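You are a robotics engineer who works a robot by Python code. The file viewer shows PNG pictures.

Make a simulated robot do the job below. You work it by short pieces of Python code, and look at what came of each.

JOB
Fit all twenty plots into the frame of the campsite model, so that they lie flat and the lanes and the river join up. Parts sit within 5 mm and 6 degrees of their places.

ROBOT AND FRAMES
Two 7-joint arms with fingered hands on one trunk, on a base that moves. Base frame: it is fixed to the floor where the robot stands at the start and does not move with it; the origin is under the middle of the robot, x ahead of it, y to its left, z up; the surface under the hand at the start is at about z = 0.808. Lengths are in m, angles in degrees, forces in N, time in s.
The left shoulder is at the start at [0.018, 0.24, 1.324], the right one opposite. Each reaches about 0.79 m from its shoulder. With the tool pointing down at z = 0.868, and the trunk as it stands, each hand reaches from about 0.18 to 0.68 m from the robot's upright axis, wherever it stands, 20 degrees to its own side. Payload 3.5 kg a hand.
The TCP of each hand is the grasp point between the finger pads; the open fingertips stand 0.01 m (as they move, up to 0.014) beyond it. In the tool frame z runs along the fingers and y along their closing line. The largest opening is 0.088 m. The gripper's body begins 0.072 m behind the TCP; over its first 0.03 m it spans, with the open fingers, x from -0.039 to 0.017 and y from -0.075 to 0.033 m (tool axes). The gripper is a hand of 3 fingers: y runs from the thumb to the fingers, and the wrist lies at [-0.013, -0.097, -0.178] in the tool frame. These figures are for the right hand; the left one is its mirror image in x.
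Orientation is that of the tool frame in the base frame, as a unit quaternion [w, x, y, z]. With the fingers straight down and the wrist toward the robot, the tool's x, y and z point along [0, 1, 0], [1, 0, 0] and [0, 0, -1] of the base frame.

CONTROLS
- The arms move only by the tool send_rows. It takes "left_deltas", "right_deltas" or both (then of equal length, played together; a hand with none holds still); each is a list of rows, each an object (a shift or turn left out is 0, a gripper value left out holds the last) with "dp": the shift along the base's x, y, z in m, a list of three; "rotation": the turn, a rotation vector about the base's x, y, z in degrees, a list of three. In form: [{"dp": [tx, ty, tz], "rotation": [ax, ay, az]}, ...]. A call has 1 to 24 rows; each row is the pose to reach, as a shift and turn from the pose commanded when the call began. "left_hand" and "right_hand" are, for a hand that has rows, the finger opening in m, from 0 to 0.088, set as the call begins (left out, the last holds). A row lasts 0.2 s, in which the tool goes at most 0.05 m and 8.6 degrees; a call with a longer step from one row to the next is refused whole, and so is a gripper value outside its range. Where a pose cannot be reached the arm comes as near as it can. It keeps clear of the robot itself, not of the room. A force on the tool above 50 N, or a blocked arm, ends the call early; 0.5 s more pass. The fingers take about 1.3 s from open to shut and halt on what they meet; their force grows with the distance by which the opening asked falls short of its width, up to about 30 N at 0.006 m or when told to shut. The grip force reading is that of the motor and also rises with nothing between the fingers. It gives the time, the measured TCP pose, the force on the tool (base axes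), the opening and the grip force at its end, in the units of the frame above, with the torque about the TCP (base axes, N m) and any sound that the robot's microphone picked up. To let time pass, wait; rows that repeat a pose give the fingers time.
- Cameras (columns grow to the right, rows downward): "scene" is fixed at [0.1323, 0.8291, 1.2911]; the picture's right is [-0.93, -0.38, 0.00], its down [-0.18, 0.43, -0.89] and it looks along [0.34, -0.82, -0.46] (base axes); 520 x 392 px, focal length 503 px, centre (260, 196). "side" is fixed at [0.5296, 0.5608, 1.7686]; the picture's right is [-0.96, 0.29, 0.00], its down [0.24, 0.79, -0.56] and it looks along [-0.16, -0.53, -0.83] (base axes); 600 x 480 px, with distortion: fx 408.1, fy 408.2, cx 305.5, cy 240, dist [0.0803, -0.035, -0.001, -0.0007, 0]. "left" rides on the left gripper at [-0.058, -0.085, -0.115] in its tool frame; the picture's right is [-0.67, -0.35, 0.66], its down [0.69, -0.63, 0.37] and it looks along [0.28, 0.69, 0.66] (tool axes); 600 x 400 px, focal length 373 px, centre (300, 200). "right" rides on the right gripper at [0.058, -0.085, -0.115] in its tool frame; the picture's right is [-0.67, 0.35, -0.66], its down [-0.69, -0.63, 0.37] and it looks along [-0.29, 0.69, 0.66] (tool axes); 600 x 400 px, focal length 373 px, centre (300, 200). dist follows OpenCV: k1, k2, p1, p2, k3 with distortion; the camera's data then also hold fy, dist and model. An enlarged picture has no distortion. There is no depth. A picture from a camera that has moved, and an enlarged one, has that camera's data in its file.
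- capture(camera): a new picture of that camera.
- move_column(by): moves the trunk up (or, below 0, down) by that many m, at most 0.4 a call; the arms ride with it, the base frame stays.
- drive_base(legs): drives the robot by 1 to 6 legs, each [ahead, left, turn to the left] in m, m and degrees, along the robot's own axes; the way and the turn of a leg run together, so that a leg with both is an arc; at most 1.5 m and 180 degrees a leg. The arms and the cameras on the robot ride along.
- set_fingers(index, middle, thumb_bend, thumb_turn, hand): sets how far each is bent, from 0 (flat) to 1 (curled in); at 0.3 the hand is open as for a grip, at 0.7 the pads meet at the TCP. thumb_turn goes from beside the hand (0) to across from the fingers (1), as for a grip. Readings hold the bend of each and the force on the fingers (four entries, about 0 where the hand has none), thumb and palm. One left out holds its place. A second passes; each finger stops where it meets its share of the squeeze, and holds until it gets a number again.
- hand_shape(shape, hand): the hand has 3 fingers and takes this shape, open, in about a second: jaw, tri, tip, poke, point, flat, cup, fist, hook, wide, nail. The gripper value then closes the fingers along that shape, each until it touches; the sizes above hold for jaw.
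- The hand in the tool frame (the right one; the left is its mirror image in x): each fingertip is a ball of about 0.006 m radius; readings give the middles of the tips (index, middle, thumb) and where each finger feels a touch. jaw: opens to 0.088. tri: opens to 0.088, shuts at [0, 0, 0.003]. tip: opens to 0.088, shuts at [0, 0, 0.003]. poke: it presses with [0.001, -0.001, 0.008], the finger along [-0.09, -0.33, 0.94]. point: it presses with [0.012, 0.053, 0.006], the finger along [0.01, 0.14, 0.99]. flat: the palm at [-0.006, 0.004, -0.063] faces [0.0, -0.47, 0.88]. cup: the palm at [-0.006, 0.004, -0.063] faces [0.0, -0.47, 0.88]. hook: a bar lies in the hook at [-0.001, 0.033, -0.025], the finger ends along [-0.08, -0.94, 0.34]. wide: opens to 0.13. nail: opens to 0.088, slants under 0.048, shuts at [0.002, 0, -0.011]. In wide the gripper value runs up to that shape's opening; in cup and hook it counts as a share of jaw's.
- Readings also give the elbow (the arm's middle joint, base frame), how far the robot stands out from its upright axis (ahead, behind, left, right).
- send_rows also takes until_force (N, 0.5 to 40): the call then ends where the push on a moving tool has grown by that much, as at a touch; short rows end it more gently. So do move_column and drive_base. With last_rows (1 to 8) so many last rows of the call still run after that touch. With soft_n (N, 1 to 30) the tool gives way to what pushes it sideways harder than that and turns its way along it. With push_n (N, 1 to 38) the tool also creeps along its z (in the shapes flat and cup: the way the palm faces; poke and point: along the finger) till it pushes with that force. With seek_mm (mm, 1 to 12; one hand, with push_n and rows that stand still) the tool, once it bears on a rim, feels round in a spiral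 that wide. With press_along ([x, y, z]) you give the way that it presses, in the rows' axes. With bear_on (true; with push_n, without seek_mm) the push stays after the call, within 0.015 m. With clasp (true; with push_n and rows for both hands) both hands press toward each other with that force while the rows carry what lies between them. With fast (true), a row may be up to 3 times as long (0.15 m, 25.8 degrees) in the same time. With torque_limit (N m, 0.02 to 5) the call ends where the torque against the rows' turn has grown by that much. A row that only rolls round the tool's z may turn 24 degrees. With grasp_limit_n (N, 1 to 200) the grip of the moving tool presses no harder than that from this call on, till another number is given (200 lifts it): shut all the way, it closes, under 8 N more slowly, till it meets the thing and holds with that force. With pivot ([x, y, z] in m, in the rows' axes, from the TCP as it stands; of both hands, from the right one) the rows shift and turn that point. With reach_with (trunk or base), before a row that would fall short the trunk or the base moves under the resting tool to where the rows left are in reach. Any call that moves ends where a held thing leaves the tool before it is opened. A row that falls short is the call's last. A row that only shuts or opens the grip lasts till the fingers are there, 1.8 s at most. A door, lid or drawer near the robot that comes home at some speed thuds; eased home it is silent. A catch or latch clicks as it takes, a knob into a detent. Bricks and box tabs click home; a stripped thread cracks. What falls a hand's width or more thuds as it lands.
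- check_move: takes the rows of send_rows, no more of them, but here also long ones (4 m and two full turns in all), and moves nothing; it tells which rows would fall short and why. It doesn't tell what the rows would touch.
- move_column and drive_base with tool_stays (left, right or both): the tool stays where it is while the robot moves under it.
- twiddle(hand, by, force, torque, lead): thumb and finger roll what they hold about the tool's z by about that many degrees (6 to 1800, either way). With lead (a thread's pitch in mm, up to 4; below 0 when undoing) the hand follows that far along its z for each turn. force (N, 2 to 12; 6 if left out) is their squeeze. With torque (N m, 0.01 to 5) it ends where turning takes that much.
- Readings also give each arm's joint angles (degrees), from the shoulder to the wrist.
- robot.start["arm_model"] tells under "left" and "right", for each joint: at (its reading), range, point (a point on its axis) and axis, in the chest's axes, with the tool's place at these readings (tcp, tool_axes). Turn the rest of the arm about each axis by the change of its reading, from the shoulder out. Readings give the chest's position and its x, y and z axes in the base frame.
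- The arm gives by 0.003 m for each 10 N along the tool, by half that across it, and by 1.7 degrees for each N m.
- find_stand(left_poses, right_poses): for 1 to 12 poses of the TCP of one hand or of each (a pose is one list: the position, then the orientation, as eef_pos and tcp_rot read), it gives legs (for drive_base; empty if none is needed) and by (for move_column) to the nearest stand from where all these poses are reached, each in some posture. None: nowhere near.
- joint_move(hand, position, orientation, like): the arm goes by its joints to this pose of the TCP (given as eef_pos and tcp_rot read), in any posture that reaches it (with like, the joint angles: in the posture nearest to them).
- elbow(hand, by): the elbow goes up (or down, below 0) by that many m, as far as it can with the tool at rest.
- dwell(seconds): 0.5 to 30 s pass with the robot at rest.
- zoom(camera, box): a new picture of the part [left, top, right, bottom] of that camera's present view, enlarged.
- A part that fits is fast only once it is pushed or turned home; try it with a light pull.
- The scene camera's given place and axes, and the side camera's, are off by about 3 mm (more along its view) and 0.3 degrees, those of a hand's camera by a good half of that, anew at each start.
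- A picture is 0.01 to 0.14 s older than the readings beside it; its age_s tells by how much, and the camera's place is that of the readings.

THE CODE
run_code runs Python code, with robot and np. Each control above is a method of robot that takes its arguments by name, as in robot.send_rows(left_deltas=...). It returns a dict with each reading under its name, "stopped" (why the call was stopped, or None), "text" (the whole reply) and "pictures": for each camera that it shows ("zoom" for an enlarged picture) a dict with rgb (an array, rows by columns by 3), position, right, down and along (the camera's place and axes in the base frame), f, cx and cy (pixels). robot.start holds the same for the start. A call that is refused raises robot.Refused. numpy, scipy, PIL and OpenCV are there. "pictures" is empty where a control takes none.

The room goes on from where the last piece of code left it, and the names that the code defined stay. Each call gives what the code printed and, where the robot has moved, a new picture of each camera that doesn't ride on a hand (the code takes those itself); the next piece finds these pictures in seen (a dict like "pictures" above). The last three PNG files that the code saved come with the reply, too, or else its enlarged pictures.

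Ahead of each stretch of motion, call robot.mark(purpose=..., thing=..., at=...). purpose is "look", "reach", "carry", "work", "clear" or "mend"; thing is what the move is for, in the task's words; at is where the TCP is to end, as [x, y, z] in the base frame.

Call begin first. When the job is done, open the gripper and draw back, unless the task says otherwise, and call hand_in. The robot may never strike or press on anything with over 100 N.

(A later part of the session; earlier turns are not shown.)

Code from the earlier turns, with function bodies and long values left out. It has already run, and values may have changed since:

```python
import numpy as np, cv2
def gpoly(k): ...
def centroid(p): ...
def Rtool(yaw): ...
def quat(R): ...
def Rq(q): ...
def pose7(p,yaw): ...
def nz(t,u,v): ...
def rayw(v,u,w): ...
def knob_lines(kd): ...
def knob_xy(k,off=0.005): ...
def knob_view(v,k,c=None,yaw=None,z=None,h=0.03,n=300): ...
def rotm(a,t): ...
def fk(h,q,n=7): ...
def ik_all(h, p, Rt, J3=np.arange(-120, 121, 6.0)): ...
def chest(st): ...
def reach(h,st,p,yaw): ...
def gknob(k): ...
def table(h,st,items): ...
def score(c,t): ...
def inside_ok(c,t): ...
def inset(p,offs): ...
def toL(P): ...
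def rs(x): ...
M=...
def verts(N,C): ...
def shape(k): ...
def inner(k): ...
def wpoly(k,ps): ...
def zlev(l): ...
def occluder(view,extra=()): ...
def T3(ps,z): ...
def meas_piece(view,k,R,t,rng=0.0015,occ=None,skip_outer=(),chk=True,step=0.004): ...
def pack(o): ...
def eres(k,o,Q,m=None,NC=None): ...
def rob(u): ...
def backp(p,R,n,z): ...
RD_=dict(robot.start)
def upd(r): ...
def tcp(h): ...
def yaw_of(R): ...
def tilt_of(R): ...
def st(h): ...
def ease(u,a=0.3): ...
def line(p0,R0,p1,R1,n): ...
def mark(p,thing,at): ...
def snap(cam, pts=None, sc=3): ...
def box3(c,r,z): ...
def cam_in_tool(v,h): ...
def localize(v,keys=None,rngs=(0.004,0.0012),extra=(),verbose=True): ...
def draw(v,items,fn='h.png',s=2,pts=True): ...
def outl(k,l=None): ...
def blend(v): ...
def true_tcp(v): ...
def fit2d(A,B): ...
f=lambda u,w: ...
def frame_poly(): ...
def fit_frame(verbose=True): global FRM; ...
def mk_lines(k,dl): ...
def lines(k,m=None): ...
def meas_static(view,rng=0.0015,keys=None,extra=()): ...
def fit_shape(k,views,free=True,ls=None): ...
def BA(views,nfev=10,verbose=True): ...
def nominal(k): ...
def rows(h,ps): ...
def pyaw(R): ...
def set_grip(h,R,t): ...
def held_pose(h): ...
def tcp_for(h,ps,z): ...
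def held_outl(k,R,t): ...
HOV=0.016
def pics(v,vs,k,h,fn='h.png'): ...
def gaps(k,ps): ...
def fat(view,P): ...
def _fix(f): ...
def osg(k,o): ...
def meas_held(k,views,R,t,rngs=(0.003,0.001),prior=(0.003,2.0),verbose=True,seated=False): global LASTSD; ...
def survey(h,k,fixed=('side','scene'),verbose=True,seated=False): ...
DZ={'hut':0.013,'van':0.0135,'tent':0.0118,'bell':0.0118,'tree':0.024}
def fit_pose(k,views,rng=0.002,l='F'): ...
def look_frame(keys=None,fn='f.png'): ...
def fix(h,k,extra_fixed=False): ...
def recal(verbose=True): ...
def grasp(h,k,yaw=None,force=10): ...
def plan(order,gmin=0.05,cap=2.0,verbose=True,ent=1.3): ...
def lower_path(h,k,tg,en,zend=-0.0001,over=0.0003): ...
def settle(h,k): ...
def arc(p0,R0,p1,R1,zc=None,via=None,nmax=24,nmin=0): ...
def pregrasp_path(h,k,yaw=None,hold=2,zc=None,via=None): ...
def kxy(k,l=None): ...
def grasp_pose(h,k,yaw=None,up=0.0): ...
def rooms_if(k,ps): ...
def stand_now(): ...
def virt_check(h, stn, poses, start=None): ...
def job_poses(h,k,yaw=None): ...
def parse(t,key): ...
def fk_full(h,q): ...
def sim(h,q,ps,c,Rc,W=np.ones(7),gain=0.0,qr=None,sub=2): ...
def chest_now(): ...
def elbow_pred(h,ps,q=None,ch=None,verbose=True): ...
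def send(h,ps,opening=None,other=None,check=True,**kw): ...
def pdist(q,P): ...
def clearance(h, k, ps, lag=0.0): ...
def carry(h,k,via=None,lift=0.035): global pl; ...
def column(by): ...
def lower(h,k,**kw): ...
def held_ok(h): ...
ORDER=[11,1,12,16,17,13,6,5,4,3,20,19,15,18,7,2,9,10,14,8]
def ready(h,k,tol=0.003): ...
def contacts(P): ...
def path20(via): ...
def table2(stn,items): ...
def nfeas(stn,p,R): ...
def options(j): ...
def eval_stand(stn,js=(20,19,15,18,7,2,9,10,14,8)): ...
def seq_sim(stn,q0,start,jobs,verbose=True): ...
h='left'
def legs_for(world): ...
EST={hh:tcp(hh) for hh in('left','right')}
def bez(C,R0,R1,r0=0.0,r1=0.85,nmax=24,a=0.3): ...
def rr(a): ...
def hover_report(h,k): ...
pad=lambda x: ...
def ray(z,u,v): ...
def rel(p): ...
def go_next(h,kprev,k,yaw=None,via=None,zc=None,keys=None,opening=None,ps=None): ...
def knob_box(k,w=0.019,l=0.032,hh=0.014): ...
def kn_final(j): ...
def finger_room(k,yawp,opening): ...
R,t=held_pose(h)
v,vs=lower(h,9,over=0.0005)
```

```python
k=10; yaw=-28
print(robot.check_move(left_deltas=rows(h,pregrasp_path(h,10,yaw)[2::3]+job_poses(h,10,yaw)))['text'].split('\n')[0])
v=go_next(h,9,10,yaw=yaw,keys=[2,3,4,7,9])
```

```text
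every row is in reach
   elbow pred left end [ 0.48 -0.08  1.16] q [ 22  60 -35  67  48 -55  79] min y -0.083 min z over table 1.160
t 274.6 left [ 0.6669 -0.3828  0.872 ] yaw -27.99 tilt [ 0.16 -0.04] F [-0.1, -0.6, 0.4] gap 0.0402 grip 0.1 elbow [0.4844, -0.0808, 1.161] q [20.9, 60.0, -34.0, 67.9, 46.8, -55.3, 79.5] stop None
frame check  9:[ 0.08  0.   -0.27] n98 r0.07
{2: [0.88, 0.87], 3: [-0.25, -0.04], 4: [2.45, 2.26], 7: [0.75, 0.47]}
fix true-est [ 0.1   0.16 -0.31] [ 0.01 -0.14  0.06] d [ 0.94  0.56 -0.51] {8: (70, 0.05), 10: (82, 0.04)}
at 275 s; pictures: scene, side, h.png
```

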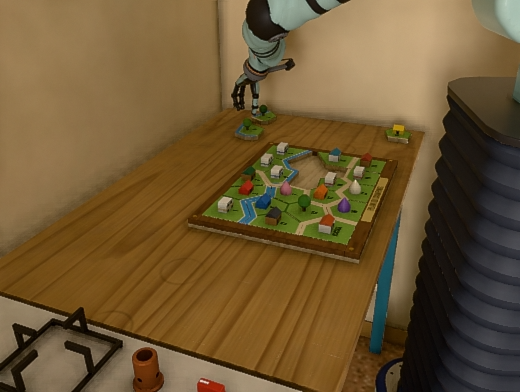

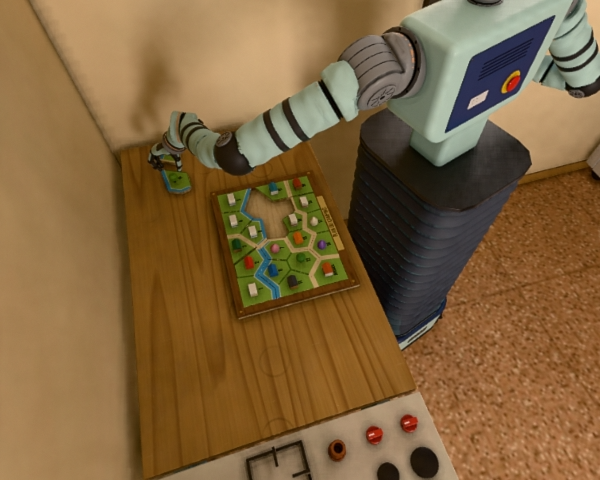

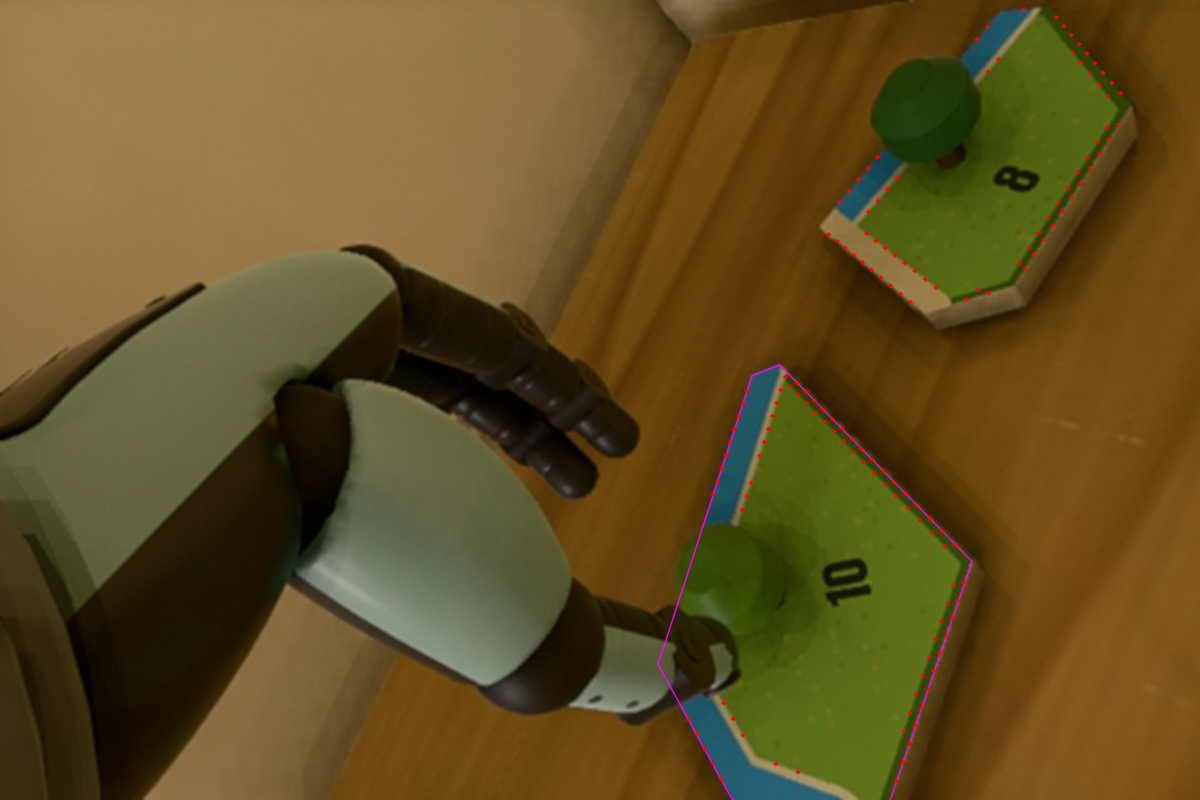

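```python
vs=look_frame([4,5,7,13,15,18,19,9],None); pl=plan(ORDER)
v,vs=grasp(h,10,yaw); print(held_ok(h)); pics(v,vs,10,h)
```

```text
frame check  9:[-0.01  0.04  0.02] n97 r0.07
10 target [ 1.63 -1.03 -0.  ] entry [-2.25  1.25  0.  ] room 1.63 {4: [0.31, 0.05], 5: [0.3, 0.22], 9: [2.3, 2.28], 'fr0-1': [0.05, 0.05], 15: [3.31, 3.6]}
room {10: 1.63, 14: 2.0, 8: 1.54}
t 275.6 left [ 0.6659 -0.3824  0.835 ] yaw -27.99 tilt [ 0.16 -0.04] F [0.3, 0.4, 0.4] gap 0.0402 grip 0.0 elbow [0.473, -0.0964, 1.1407] q [22.0, 55.2, -35.4, 59.9, 42.9, -49.3, 77.0] stop None
t 276.9 left [ 0.6657 -0.3829  0.8354] yaw -27.99 tilt [-0.29 -0.18] F [0.0, -0.1, -0.2] gap 0.0168 grip 7.1 elbow [0.4738, -0.0924, 1.1438] q [22.1, 55.3, -35.4, 59.7, 43.6, -49.2, 76.5] stop None
   fingers [4.7, 1.5, 0.2, 0.0, 5.7, 0.0] tips [[-4.1, 13.3, 3.5], [8.7, 14.7, 3.0], [0.4, -17.2, 3.3]] touch [[-0.0035, 0.0087, 0.0041], [0.0069, 0.0101, 0.0027], [0.0006, -0.0135, 0.0035]]
held 10 [ 665.11 -381.43  811.7 ] yaw 34.51 tilt [ 0.62 -0.03] moved [-2.2   0.34 -0.01] sd [0.06 0.12 0.09 0.09 0.11 0.09] [('left', 110, '02356', 0.09), ('side', 99, '023456', 0.11), ('scene', 87, '023456', 0.1)] static 51 0.09
   true-est [-0.62  0.03  0.12] [-0.27  0.31  0.28] d [ 0.1  -0.43 -0.15] seen [8]
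True
at 277 s; pictures: scene, side, h.png
```

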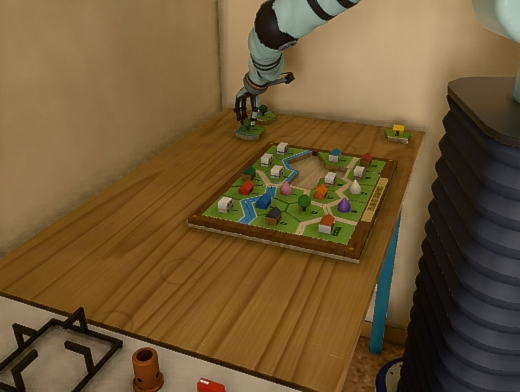

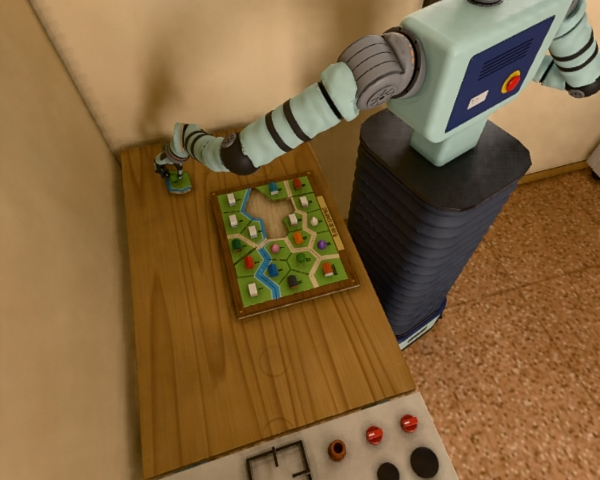

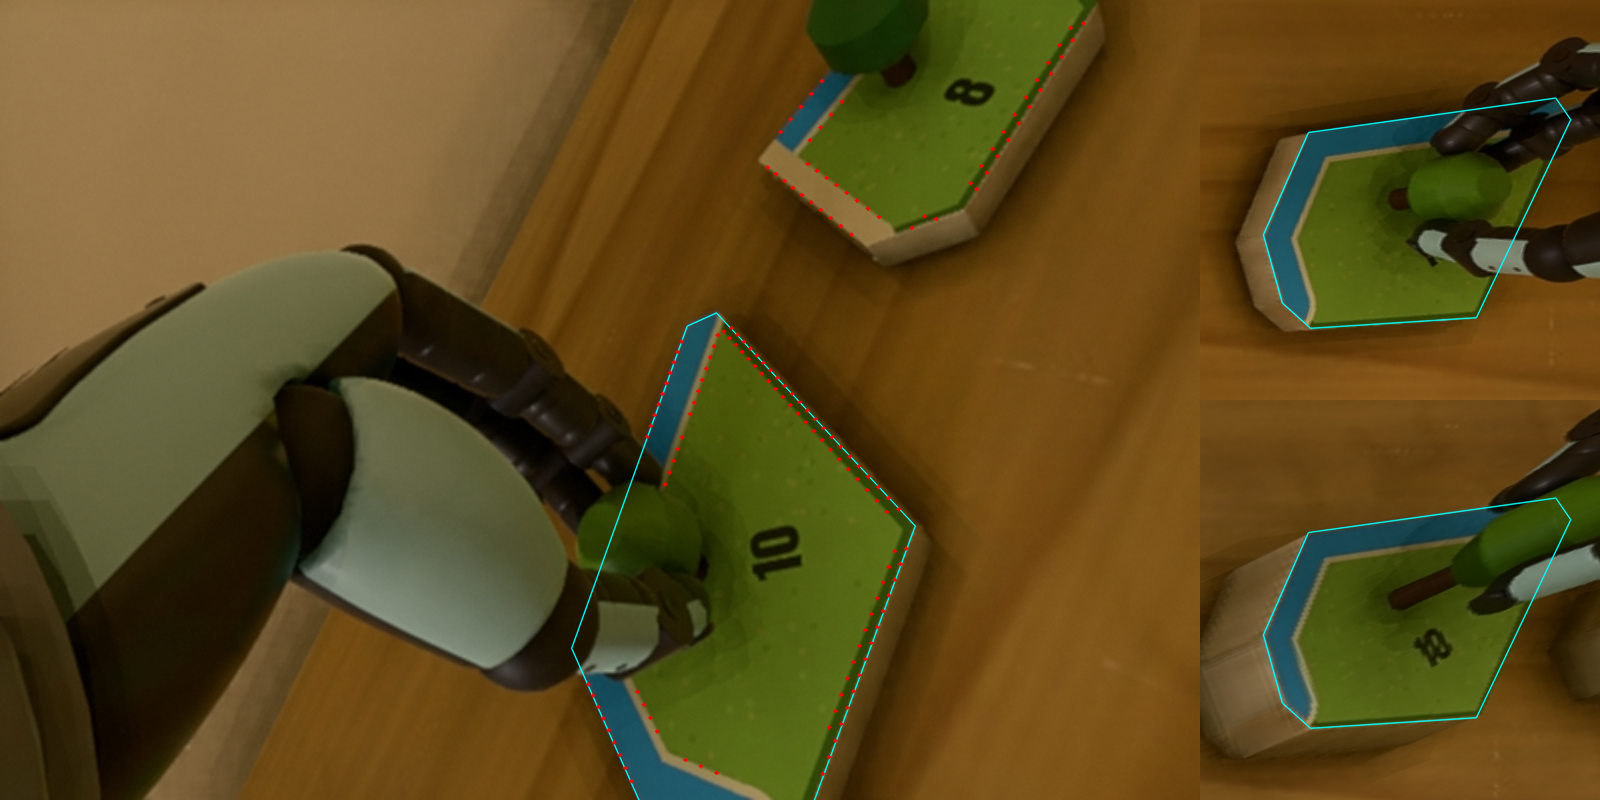

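```python
print(HOV); HOV=0.018
v,vs=carry(h,10); print(ready(h,10),RD_['left_finger forces']); pics(v,vs,10,h)
R,t=held_pose(h); print('entry',gaps(10,pl[10][1])); print('now',gaps(10,np.r_[t[:2],pyaw(R)]))
```

```text
0.016
10 target [ 1.63 -1.03 -0.  ] entry [-2.25  1.25  0.  ] room 1.63 {4: [0.31, 0.05], 5: [0.3, 0.22], 9: [2.3, 2.28], 'fr0-1': [0.05, 0.05], 15: [3.31, 3.6]}
room {10: 1.63, 14: 2.0, 8: 1.54}
   lift 0.035 clearance 13.1 mm to 15 13 rows
   elbow pred left end [0.46 0.1  1.21] q [-26  73 -27 120  11 -43  90] min y -0.092 min z over table 1.147
t 280.5 left [ 0.4497 -0.217   0.8627] yaw -62.23 tilt [ 0.11 -0.44] F [-0.4, -0.7, -1.1] gap 0.0154 grip 10.2 elbow [0.468, 0.092, 1.2215] q [-25.0, 74.9, -28.0, 120.2, 9.6, -43.2, 92.0] stop None
held 10 [ 451.58 -215.07  837.5 ] yaw 0.58 tilt [-1.23 -1.66] moved [ 1.51  0.26 -0.22] sd [0.07 0.12 0.08 0.07 0.11 0.08] [('left', 94, '02356', 0.04), ('scene', 101, '023456', 0.08)] static 102 0.11
   true-est [0.72 0.47 0.32] [-0.04  0.04 -0.03] d [ 1.24 -0.45  0.09] seen [4, 5, 8, 15]
to entry [-2.59 -0.74] -0.55 height 18.20
True [7.4, 4.4, 0.0, 0.1, 10.3, 0.0]
entry {4: [1.55, 1.3], 5: [2.87, 2.79], 9: [1.86, 1.83], 'fr0-1': [1.3, 1.3], 15: [1.99, 2.28]}
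now {4: [-1.12, -1.01], 5: [0.32, 1.05], 9: [0.32, 0.51], 'fr0-1': [2.03, 1.94], 15: [5.09, 4.65]}
at 281 s; pictures: scene, side, h.png
```

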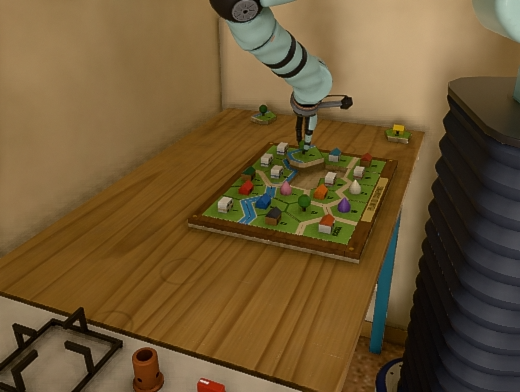

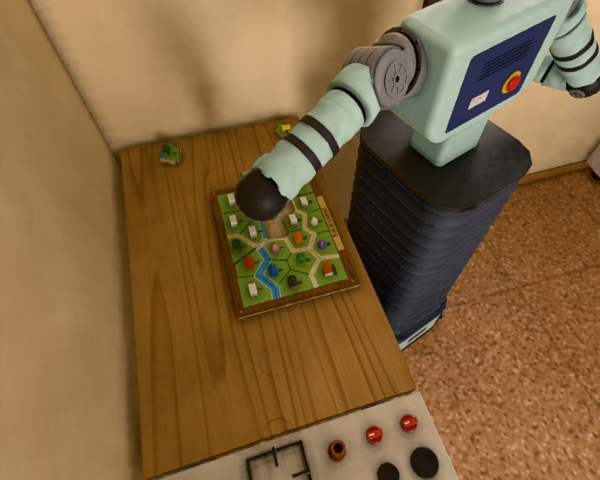

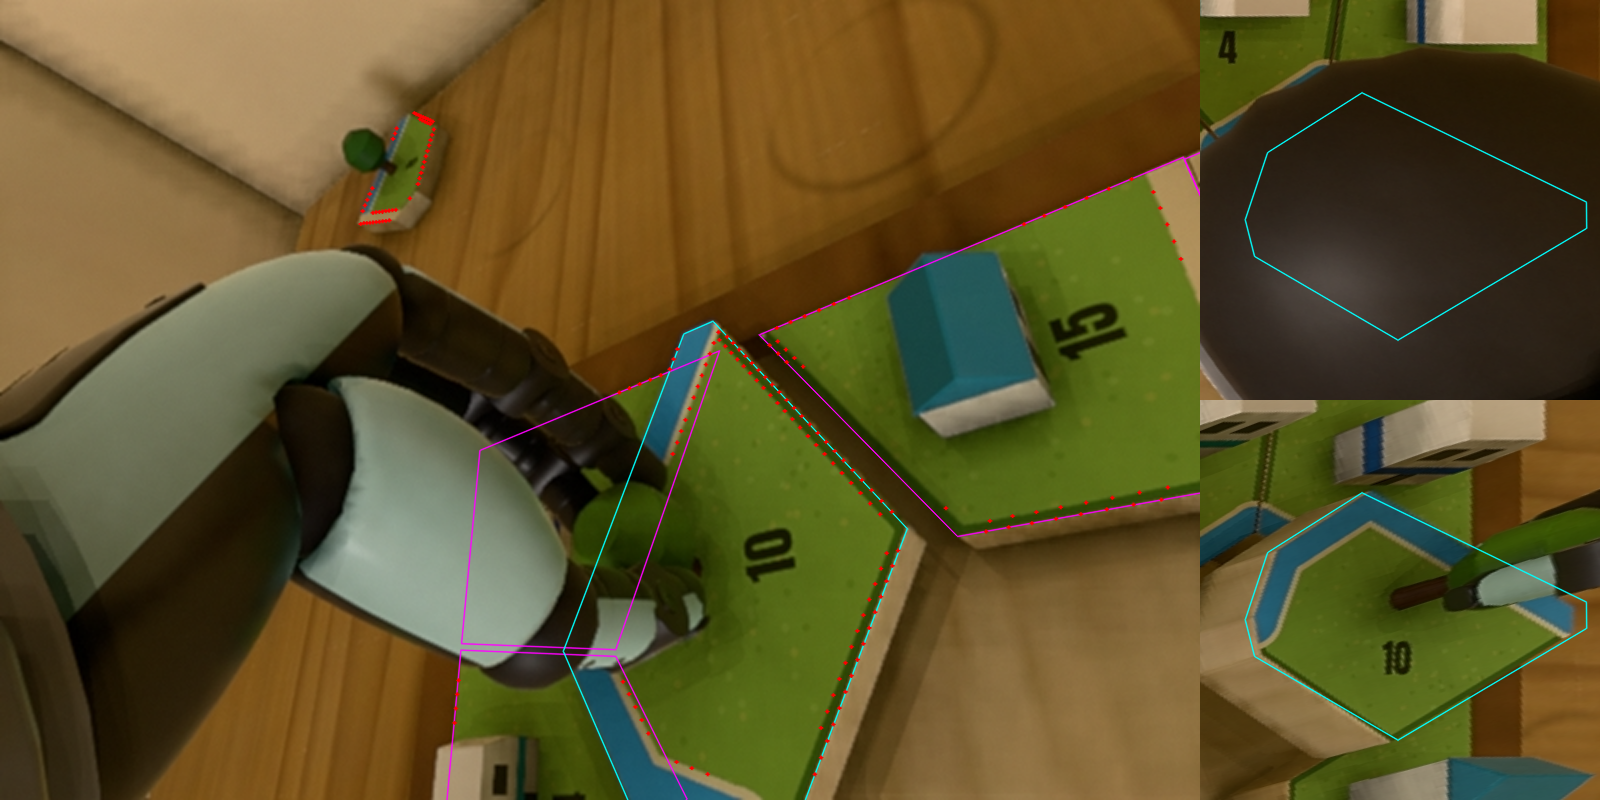

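```python
tg,en,rm=pl[10]; pl[10]=(tg,en+[-0.0004,0,0],rm)
v,vs=lower(h,10,over=0.0005); pics(v,vs,10,h)
```

```text
t 282.5 left [ 0.4487 -0.2188  0.8441] yaw -62.91 tilt [-0.66 -2.16] F [-0.5, -0.2, 0.6] gap 0.0154 grip 9.9 elbow [0.4609, 0.0939, 1.2044] q [-24.8, 71.2, -28.6, 116.1, 5.1, -38.5, 90.8] stop None
held 10 [ 450.77 -217.08  819.34] yaw 0.71 tilt [ 0.09 -0.03] moved [-0.41  0.12 -0.05] sd [0.06 0.1  0.07 0.08 0.12 0.09] [('left', 69, '02356', 0.02), ('scene', 73, '023456', 0.06)] static 154 0.06
   true-est [-0.7   0.12  0.16] [-0.13 -0.47  0.  ] d [ 0.18  0.23 -0.06] seen [4, 5, 8, 15]
to target [ 0.47  0.02 -0.68] height 0.05 gaps {4: [0.62, 0.82], 5: [0.02, 0.96], 9: [2.48, 2.73], 'fr0-1': [0.02, -0.09], 15: [3.48, 2.88]}
rooms {14: 1.78, 8: 1.48}
at 282 s; pictures: scene, side, h.png
```

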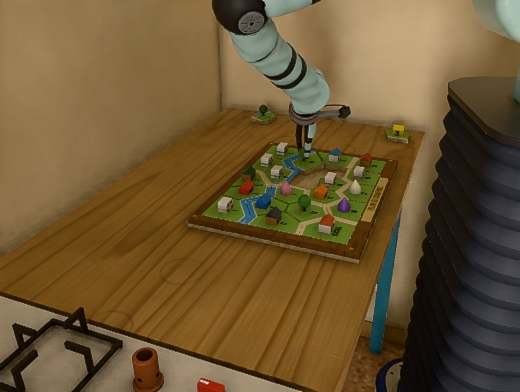

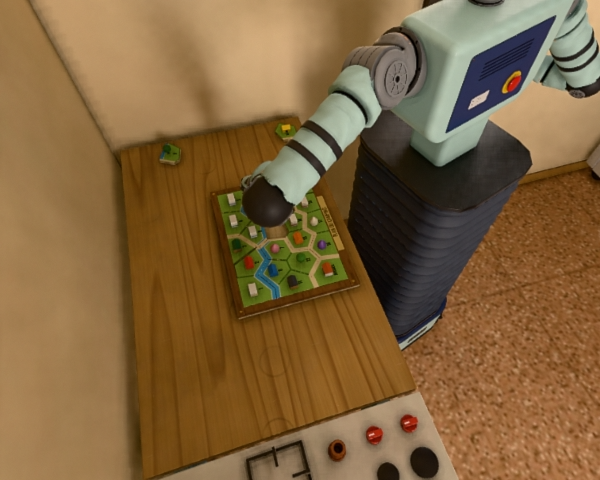

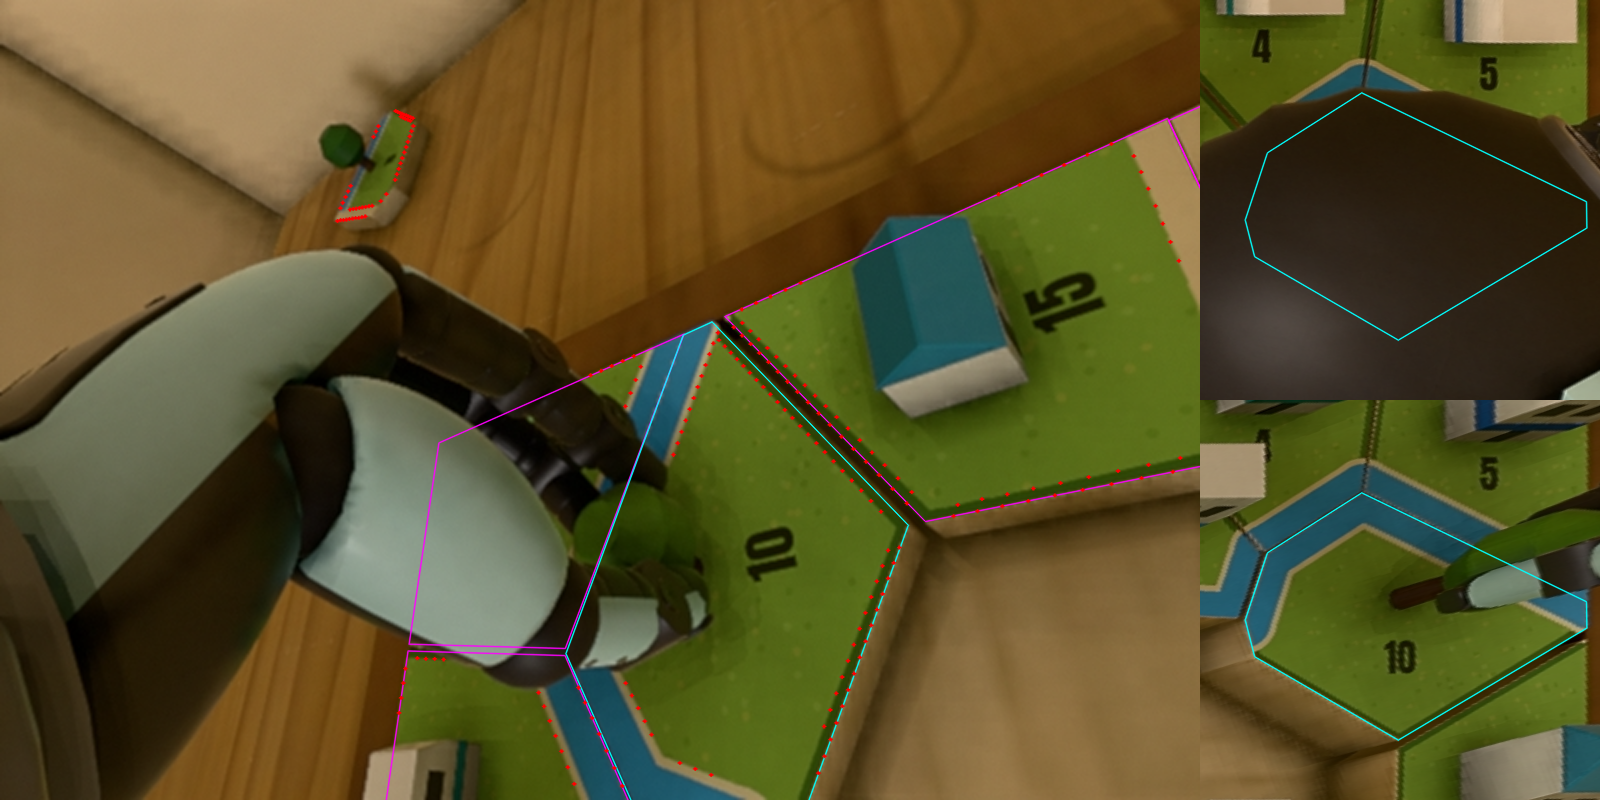

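```python
k=14; yaw=None; HOV=0.0165
print(robot.check_move(left_deltas=rows(h,pregrasp_path(h,14,yaw)[2::3]+job_poses(h,14,yaw)))['text'].split('\n')[0])
v=go_next(h,10,14,yaw=yaw,opening=0.039,zc=0.895,keys=[4,5,9,15,10])
```

```text
every row is in reach
   elbow pred left end [ 0.42 -0.17  1.11] q [ 32  40 -56  92  40 -57  56] min y -0.168 min z over table 1.108
t 288.0 left [ 0.2749 -0.5118  0.8567] yaw -92.06 tilt [0.23 0.22] F [-0.7, 0.3, 0.3] gap 0.038 grip 0.1 elbow [0.4232, -0.168, 1.1064] q [31.6, 40.0, -54.9, 93.0, 40.5, -58.0, 56.0] stop None
frame check  10:[ 0.4  -0.1  -0.31] n110 r0.04
{4: [0.39, 0.38], 5: [-0.05, 0.4], 9: [2.43, 2.56], 'fr0-1': [-0.07, -0.13], 15: [3.44, 3.31]}
fix true-est [ 1.53 -0.32 -1.01] [ 0.15 -0.18  0.04] d [-0.7   0.67 -0.48] {14: (78, 0.11)}
at 288 s; pictures: scene, side, h.png
```

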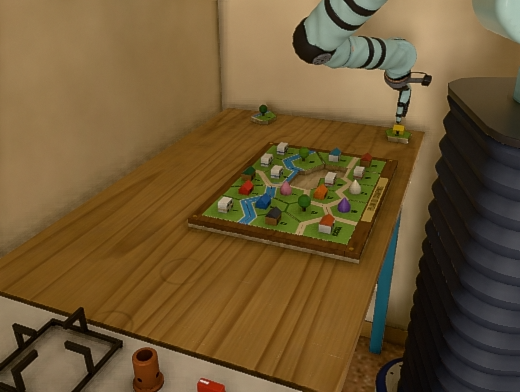

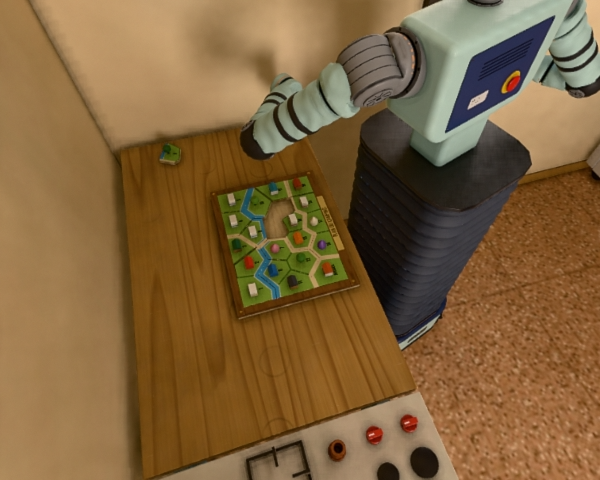

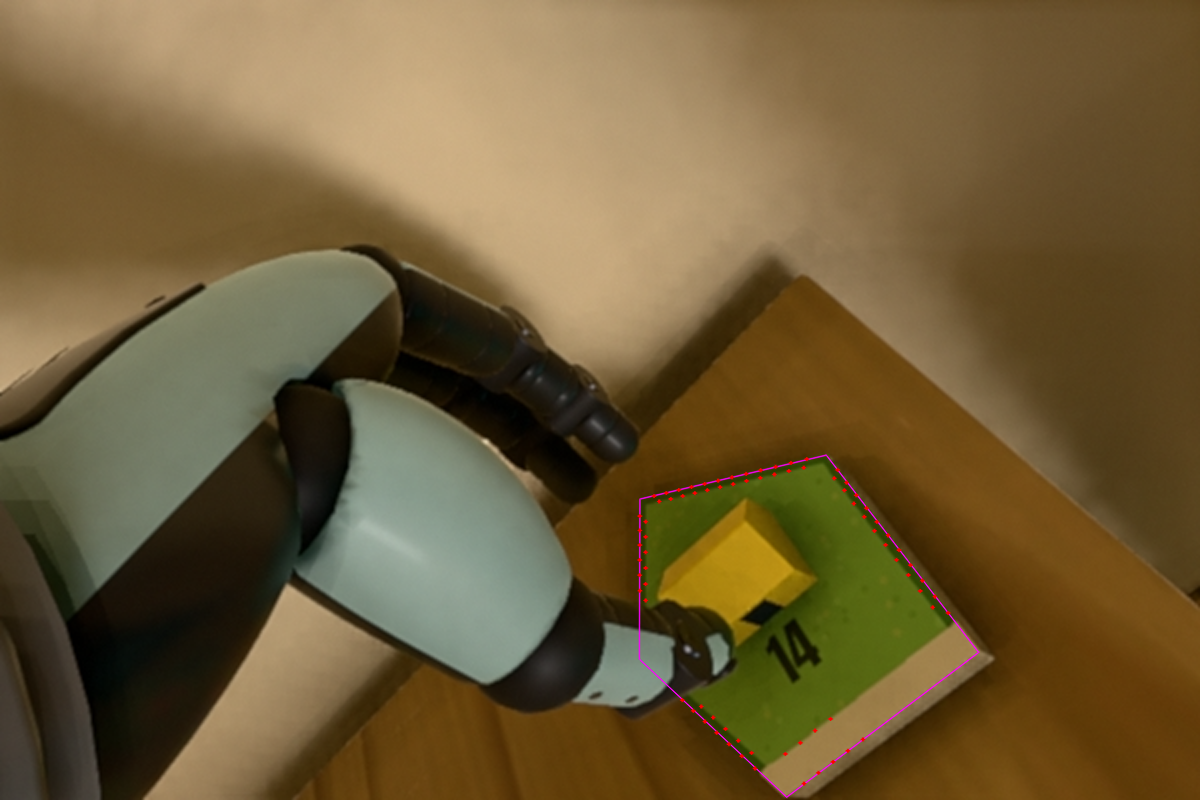

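```python
vs=look_frame([7,13,15,18,19,9,10],None)
v,vs=grasp(h,14); assert held_ok(h); pics(v,vs,14,h)
pl=plan(ORDER); p1,R1=tcp_for(h,pl[14][1],M['ZA']+HOV)
for via in(None,[0.37,-0.35]):
    ps=arc(*EST[h],p1,R1,zc=p1[2]+0.035,via=via); print(len(ps),clearance(h,14,ps))
    print(robot.check_move(left_deltas=rows(h,ps))['text'].split('\n')[0]); y,z,o=elbow_pred(h,ps); print(o[::3].round(2))
```

```text
frame check  10:[-0.01 -0.01  0.  ] n109 r0.05
t 289.1 left [ 0.2737 -0.5111  0.8238] yaw -92.06 tilt [-0.23  0.12] F [-0.2, 0.4, -0.5] gap 0.038 grip 0.1 elbow [0.4072, -0.1684, 1.0939] q [30.3, 36.8, -56.1, 86.5, 36.6, -51.8, 53.6] stop None
t 290.4 left [ 0.2739 -0.5111  0.824 ] yaw -92.06 tilt [-0.23  0.12] F [0.0, 0.5, 0.3] gap 0.017 grip 9.8 elbow [0.4072, -0.1684, 1.0939] q [30.3, 36.9, -56.0, 86.5, 36.5, -51.8, 53.7] stop None
   fingers [4.8, 1.3, 0.0, 0.1, 6.4, 0.0] tips [[-5.0, 12.8, 3.7], [10.0, 14.0, 3.3], [-0.1, -16.4, 3.1]] touch [[-0.0051, 0.0091, 0.004], [0.0109, 0.0088, 0.0039], [-0.0002, -0.0129, 0.0024]]
nothing seen
held 14 [ 276.06 -503.31  810.78] yaw -92.68 tilt [-0.29 -0.38] moved [ 1.23  2.22 -1.13] sd [0.11 0.65 0.26 0.17 0.21 0.17] [('left', 76, '0123', 0.04), ('scene', 68, '01234', 0.12)] 
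   true-est [-0.73 -0.97  0.09] [0.03 0.38 0.1 ] d [0.4  0.11 0.08] seen []
14 target [-0.9  -2.26 -0.  ] entry [1.22 1.62 0.  ] room 2.00 {10: [2.74, 2.36], 15: [0.05, 0.23], 19: [0.05, 0.1], 18: [3.77, 3.79], 20: [1.59], 9: [16.82]}
room {14: 2.0, 8: 1.57}
21 (np.float64(0.012027508285369672), 18)
every row is in reach
   elbow pred left end [0.32 0.11 1.07] q [ -27   34  -21  126   19 -112  137] min y -0.168 min z over table 1.064
[[  30.59   37.37  -55.8    87.59   37.47  -52.91   54.      0.41   -0.17    1.1 ]
 [  29.73   42.1   -52.17   99.84   41.12  -64.87   62.26    0.43   -0.15    1.11]
 [  17.9    43.8   -46.3   111.53   33.15  -79.46   82.35    0.43   -0.1     1.09]
 [   1.9    42.96  -38.29  122.65   27.23  -97.65  104.14    0.41   -0.02    1.07]
 [ -13.53   39.15  -29.15  129.4    24.03 -110.96  120.81    0.37    0.05    1.06]
 [ -25.26   34.41  -20.12  132.59   23.2  -117.73  131.83    0.33    0.1     1.07]
 [ -28.14   33.54  -18.9   129.67   21.16 -115.46  135.92    0.32    0.11    1.07]]
21 (np.float64(0.006346485560831605), 10)
every row is in reach
   elbow pred left end [0.33 0.11 1.08] q [ -27   36  -22  126   21 -113  139] min y -0.168 min z over table 1.075
[[  30.59   37.37  -55.8    87.59   37.47  -52.91   54.      0.41   -0.17    1.1 ]
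 [  29.82   42.76  -52.08   99.49   41.59  -64.     61.53    0.43   -0.15    1.11]
 [  18.26   47.12  -45.37  109.92   34.73  -74.9    79.74    0.44   -0.09    1.1 ]
 [   2.71   48.82  -36.34  120.31   29.75  -90.67  101.88    0.43   -0.02    1.09]
 [ -12.32   45.02  -27.29  127.52   27.59 -106.22  120.72    0.4     0.05    1.08]
 [ -24.3    37.71  -20.16  132.     25.86 -117.29  133.85    0.35    0.1     1.08]
 [ -27.44   35.56  -20.25  129.72   22.75 -116.41  138.58    0.33    0.11    1.08]]
at 290 s; pictures: scene, side, h.png
```

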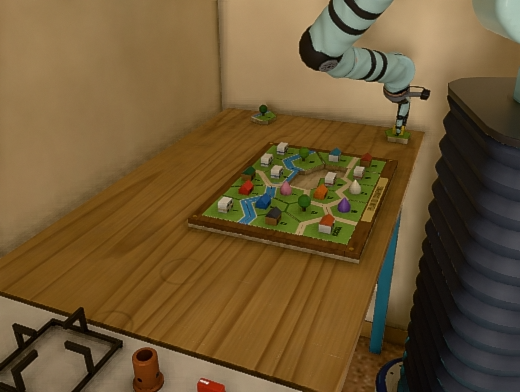

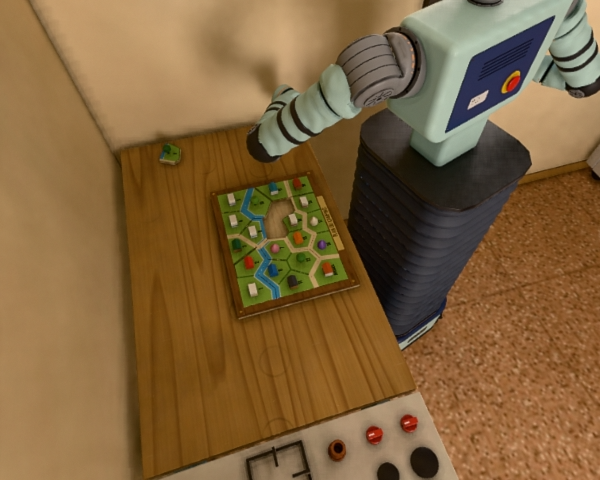

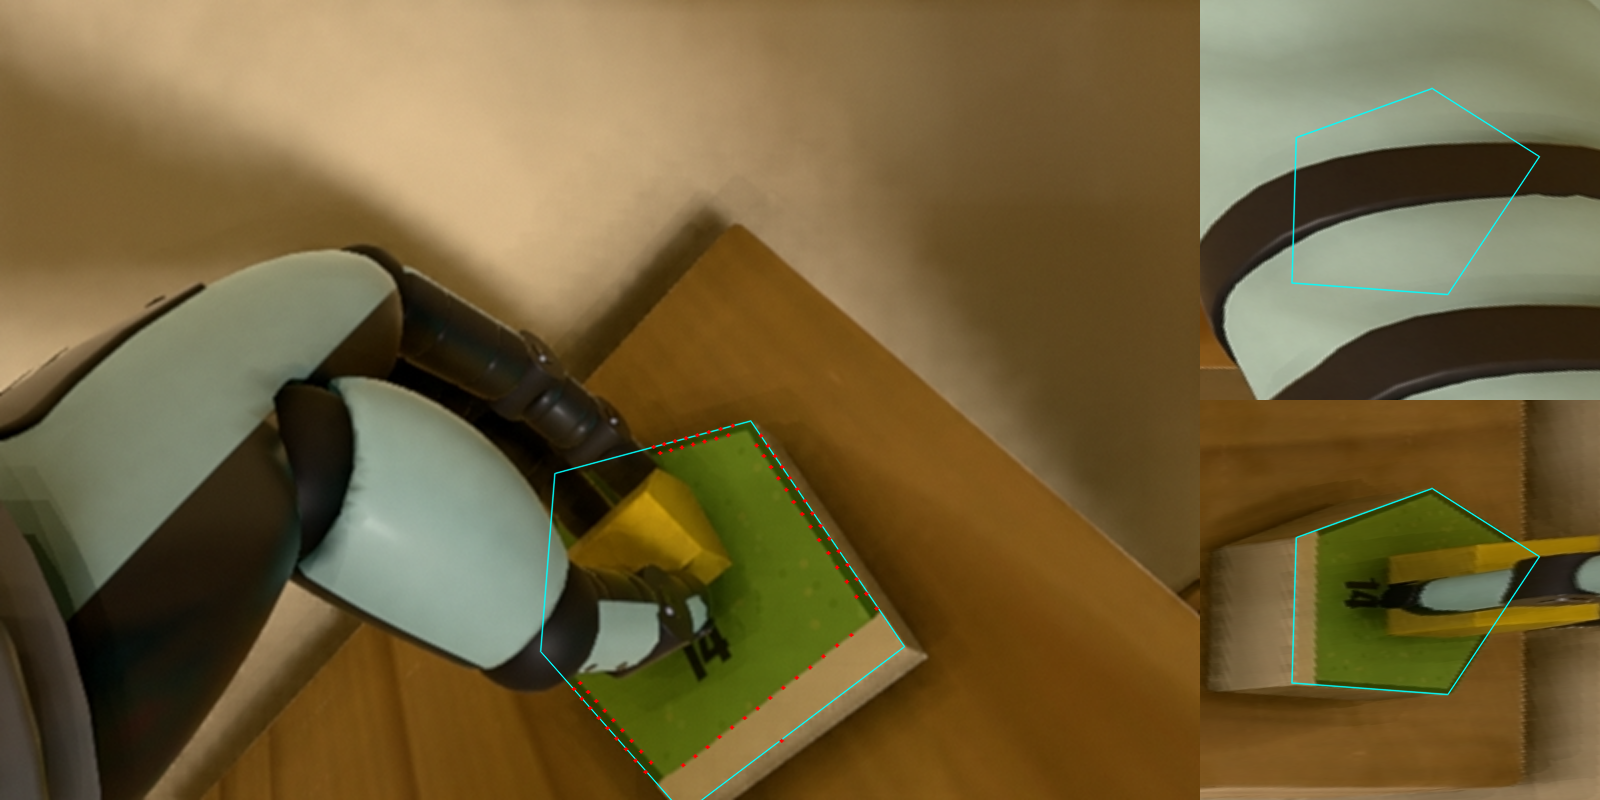

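```python
v,vs=carry(h,14); print(ready(h,14),RD_['left_finger forces']); pics(v,vs,14,h)
R,t=held_pose(h); print('entry',gaps(14,pl[14][1])); print('now',gaps(14,np.r_[t[:2],pyaw(R)]))
```

```text
14 target [-0.9  -2.26 -0.  ] entry [1.22 1.62 0.  ] room 2.00 {10: [2.74, 2.36], 15: [0.05, 0.23], 19: [0.05, 0.1], 18: [3.77, 3.79], 20: [1.59], 9: [16.82]}
room {14: 2.0, 8: 1.57}
   lift 0.035 clearance 12.0 mm to 18 21 rows
   elbow pred left end [0.32 0.11 1.07] q [ -27   34  -21  126   19 -112  137] min y -0.168 min z over table 1.064
t 295.7 left [ 0.3909 -0.1833  0.8489] yaw 0.49 tilt [ 0.25 -0.57] F [0.4, 0.5, -0.6] gap 0.0161 grip 10.1 elbow [0.3323, 0.1117, 1.0774] q [-27.2, 35.6, -21.3, 126.9, 20.6, -112.8, 137.9] stop None
held 14 [ 382.62 -182.45  836.38] yaw 0.44 tilt [ 0.49 -1.84] moved [ 0.49 -0.6  -0.24] sd [0.05 0.08 0.08 0.16 0.11 0.13] [('left', 72, '0123', 0.07), ('side', 77, '01234', 0.11), ('scene', 77, '01234', 0.09)] static 167 0.05
   true-est [-0.04  0.96  0.82] [-0.09  0.22 -0.38] d [-0.62  0.72 -0.68] seen [2, 4, 5, 6, 7, 10, 15, 19, 20]
to entry [-0.46 -0.28] -0.41 height 17.09
True [8.8, 2.2, 0.0, 0.1, 10.9, 0.1]
entry {10: [2.53, 2.13], 15: [1.7, 1.87], 19: [1.3, 1.35], 18: [2.75, 2.77], 20: [3.57], 9: [14.92]}
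now {10: [2.14, 2.16], 15: [2.11, 1.91], 19: [1.98, 1.67], 18: [2.85, 2.53], 20: [4.09], 9: [14.3]}
at 296 s; pictures: scene, side, h.png
```

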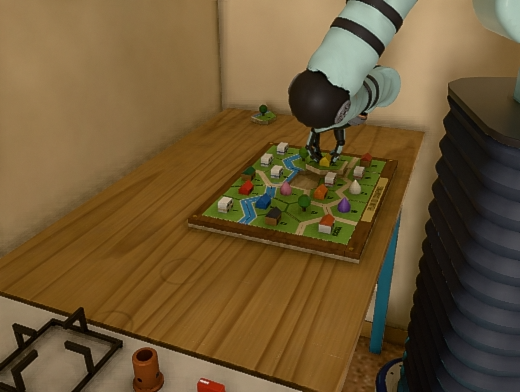

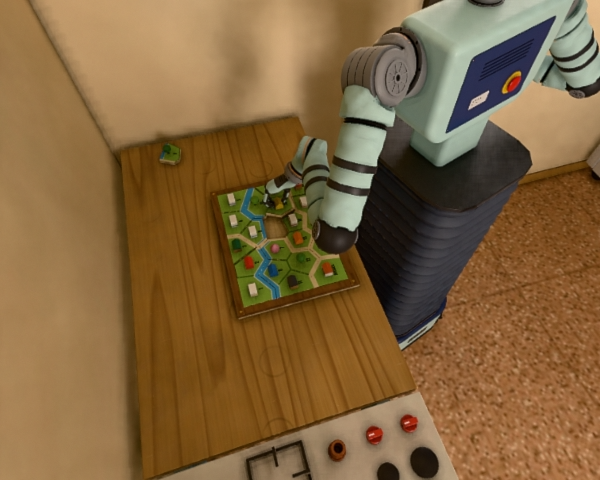

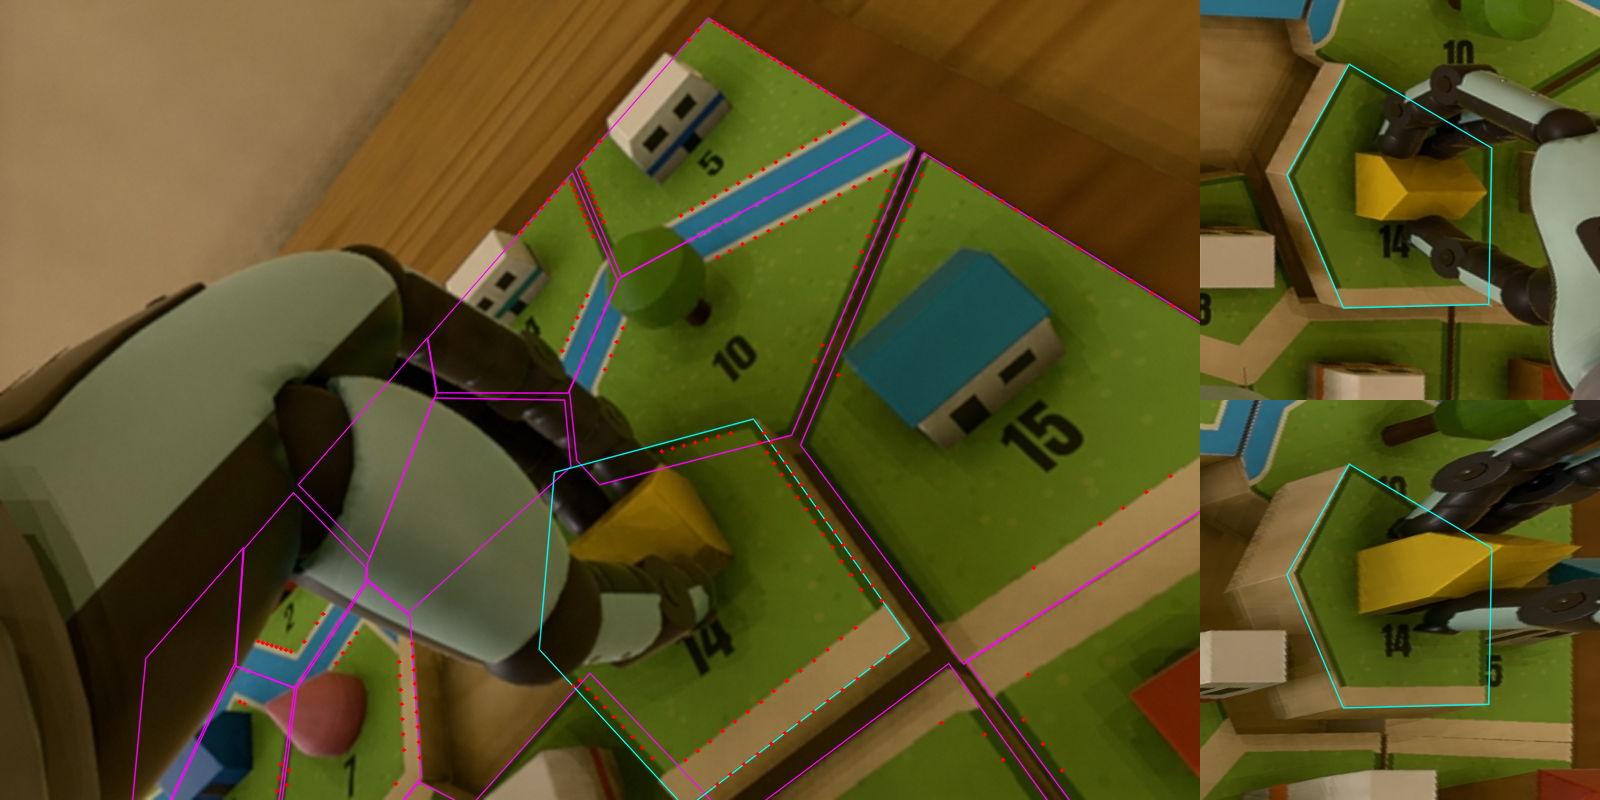

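```python
for d in([0,0],[-0.3,-0.6],[-0.5,-1.2],[-0.7,-1.7],[-0.9,-2.26]):
    p=nominal(14)+np.r_[np.array(d)*1e-3,0]; print(d,rooms_if(14,p),gaps(14,p))
```

```text
[0, 0] {8: 0.82} {10: [3.12, 2.73], 15: [2.33, 2.5], 19: [0.99, 1.05], 18: [2.04, 2.06], 20: [3.77], 9: [14.84]}
[-0.3, -0.6] {8: 1.11} {10: [3.08, 2.68], 15: [1.72, 1.9], 19: [0.68, 0.74], 18: [2.47, 2.5], 20: [3.14], 9: [15.41]}
[-0.5, -1.2] {8: 1.39} {10: [2.94, 2.55], 15: [1.12, 1.29], 19: [0.47, 0.53], 18: [2.95, 2.97], 20: [2.59], 9: [15.91]}
[-0.7, -1.7] {8: 1.56} {10: [2.86, 2.47], 15: [0.61, 0.79], 19: [0.26, 0.32], 18: [3.34, 3.36], 20: [2.11], 9: [16.35]}
[-0.9, -2.26] {8: 1.57} {10: [2.74, 2.35], 15: [0.05, 0.22], 19: [0.05, 0.1], 18: [3.78, 3.8], 20: [1.58], 9: [16.82]}
at 296 s; pictures: none, as the robot has not moved
```

```python
tg,en,rm=pl[14]; pl[14]=(nominal(14)+[-0.0007,-0.0019,0],en+[0.0003,0,0],rm)
v,vs=lower(h,14,over=0.0005); pics(v,vs,14,h)
```

```text
t 297.6 left [ 0.388  -0.1849  0.8317] yaw -0.14 tilt [ 0.97 -2.43] F [0.7, 1.4, 1.2] gap 0.0165 grip 10.1 elbow [0.3383, 0.1089, 1.0732] q [-26.6, 37.0, -24.6, 123.9, 16.4, -108.0, 140.3] stop None
held 14 [ 380.89 -184.17  819.67] yaw 0.13 tilt [-0.29 -0.44] moved [0.03 0.3  0.67] sd [0.06 0.06 0.06 0.14 0.13 0.15] [('left', 43, '0123', 0.08), ('side', 45, '01234', 0.16), ('scene', 49, '0124', 0.18)] static 211 0.07
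   true-est [ 0.04 -0.13 -0.13] [ 0.14 -0.34 -0.09] d [ 0.03  0.33 -0.28] seen [4, 5, 6, 7, 10, 15, 18, 19, 20]
to target [ 0.26  0.17 -0.1 ] height 0.38 gaps {10: [2.86, 2.57], 15: [0.27, 0.35], 19: [0.05, 0.01], 18: [3.62, 3.56], 20: [1.67], 9: [16.75]}
rooms {8: 1.57}
at 298 s; pictures: scene, side, h.png
```

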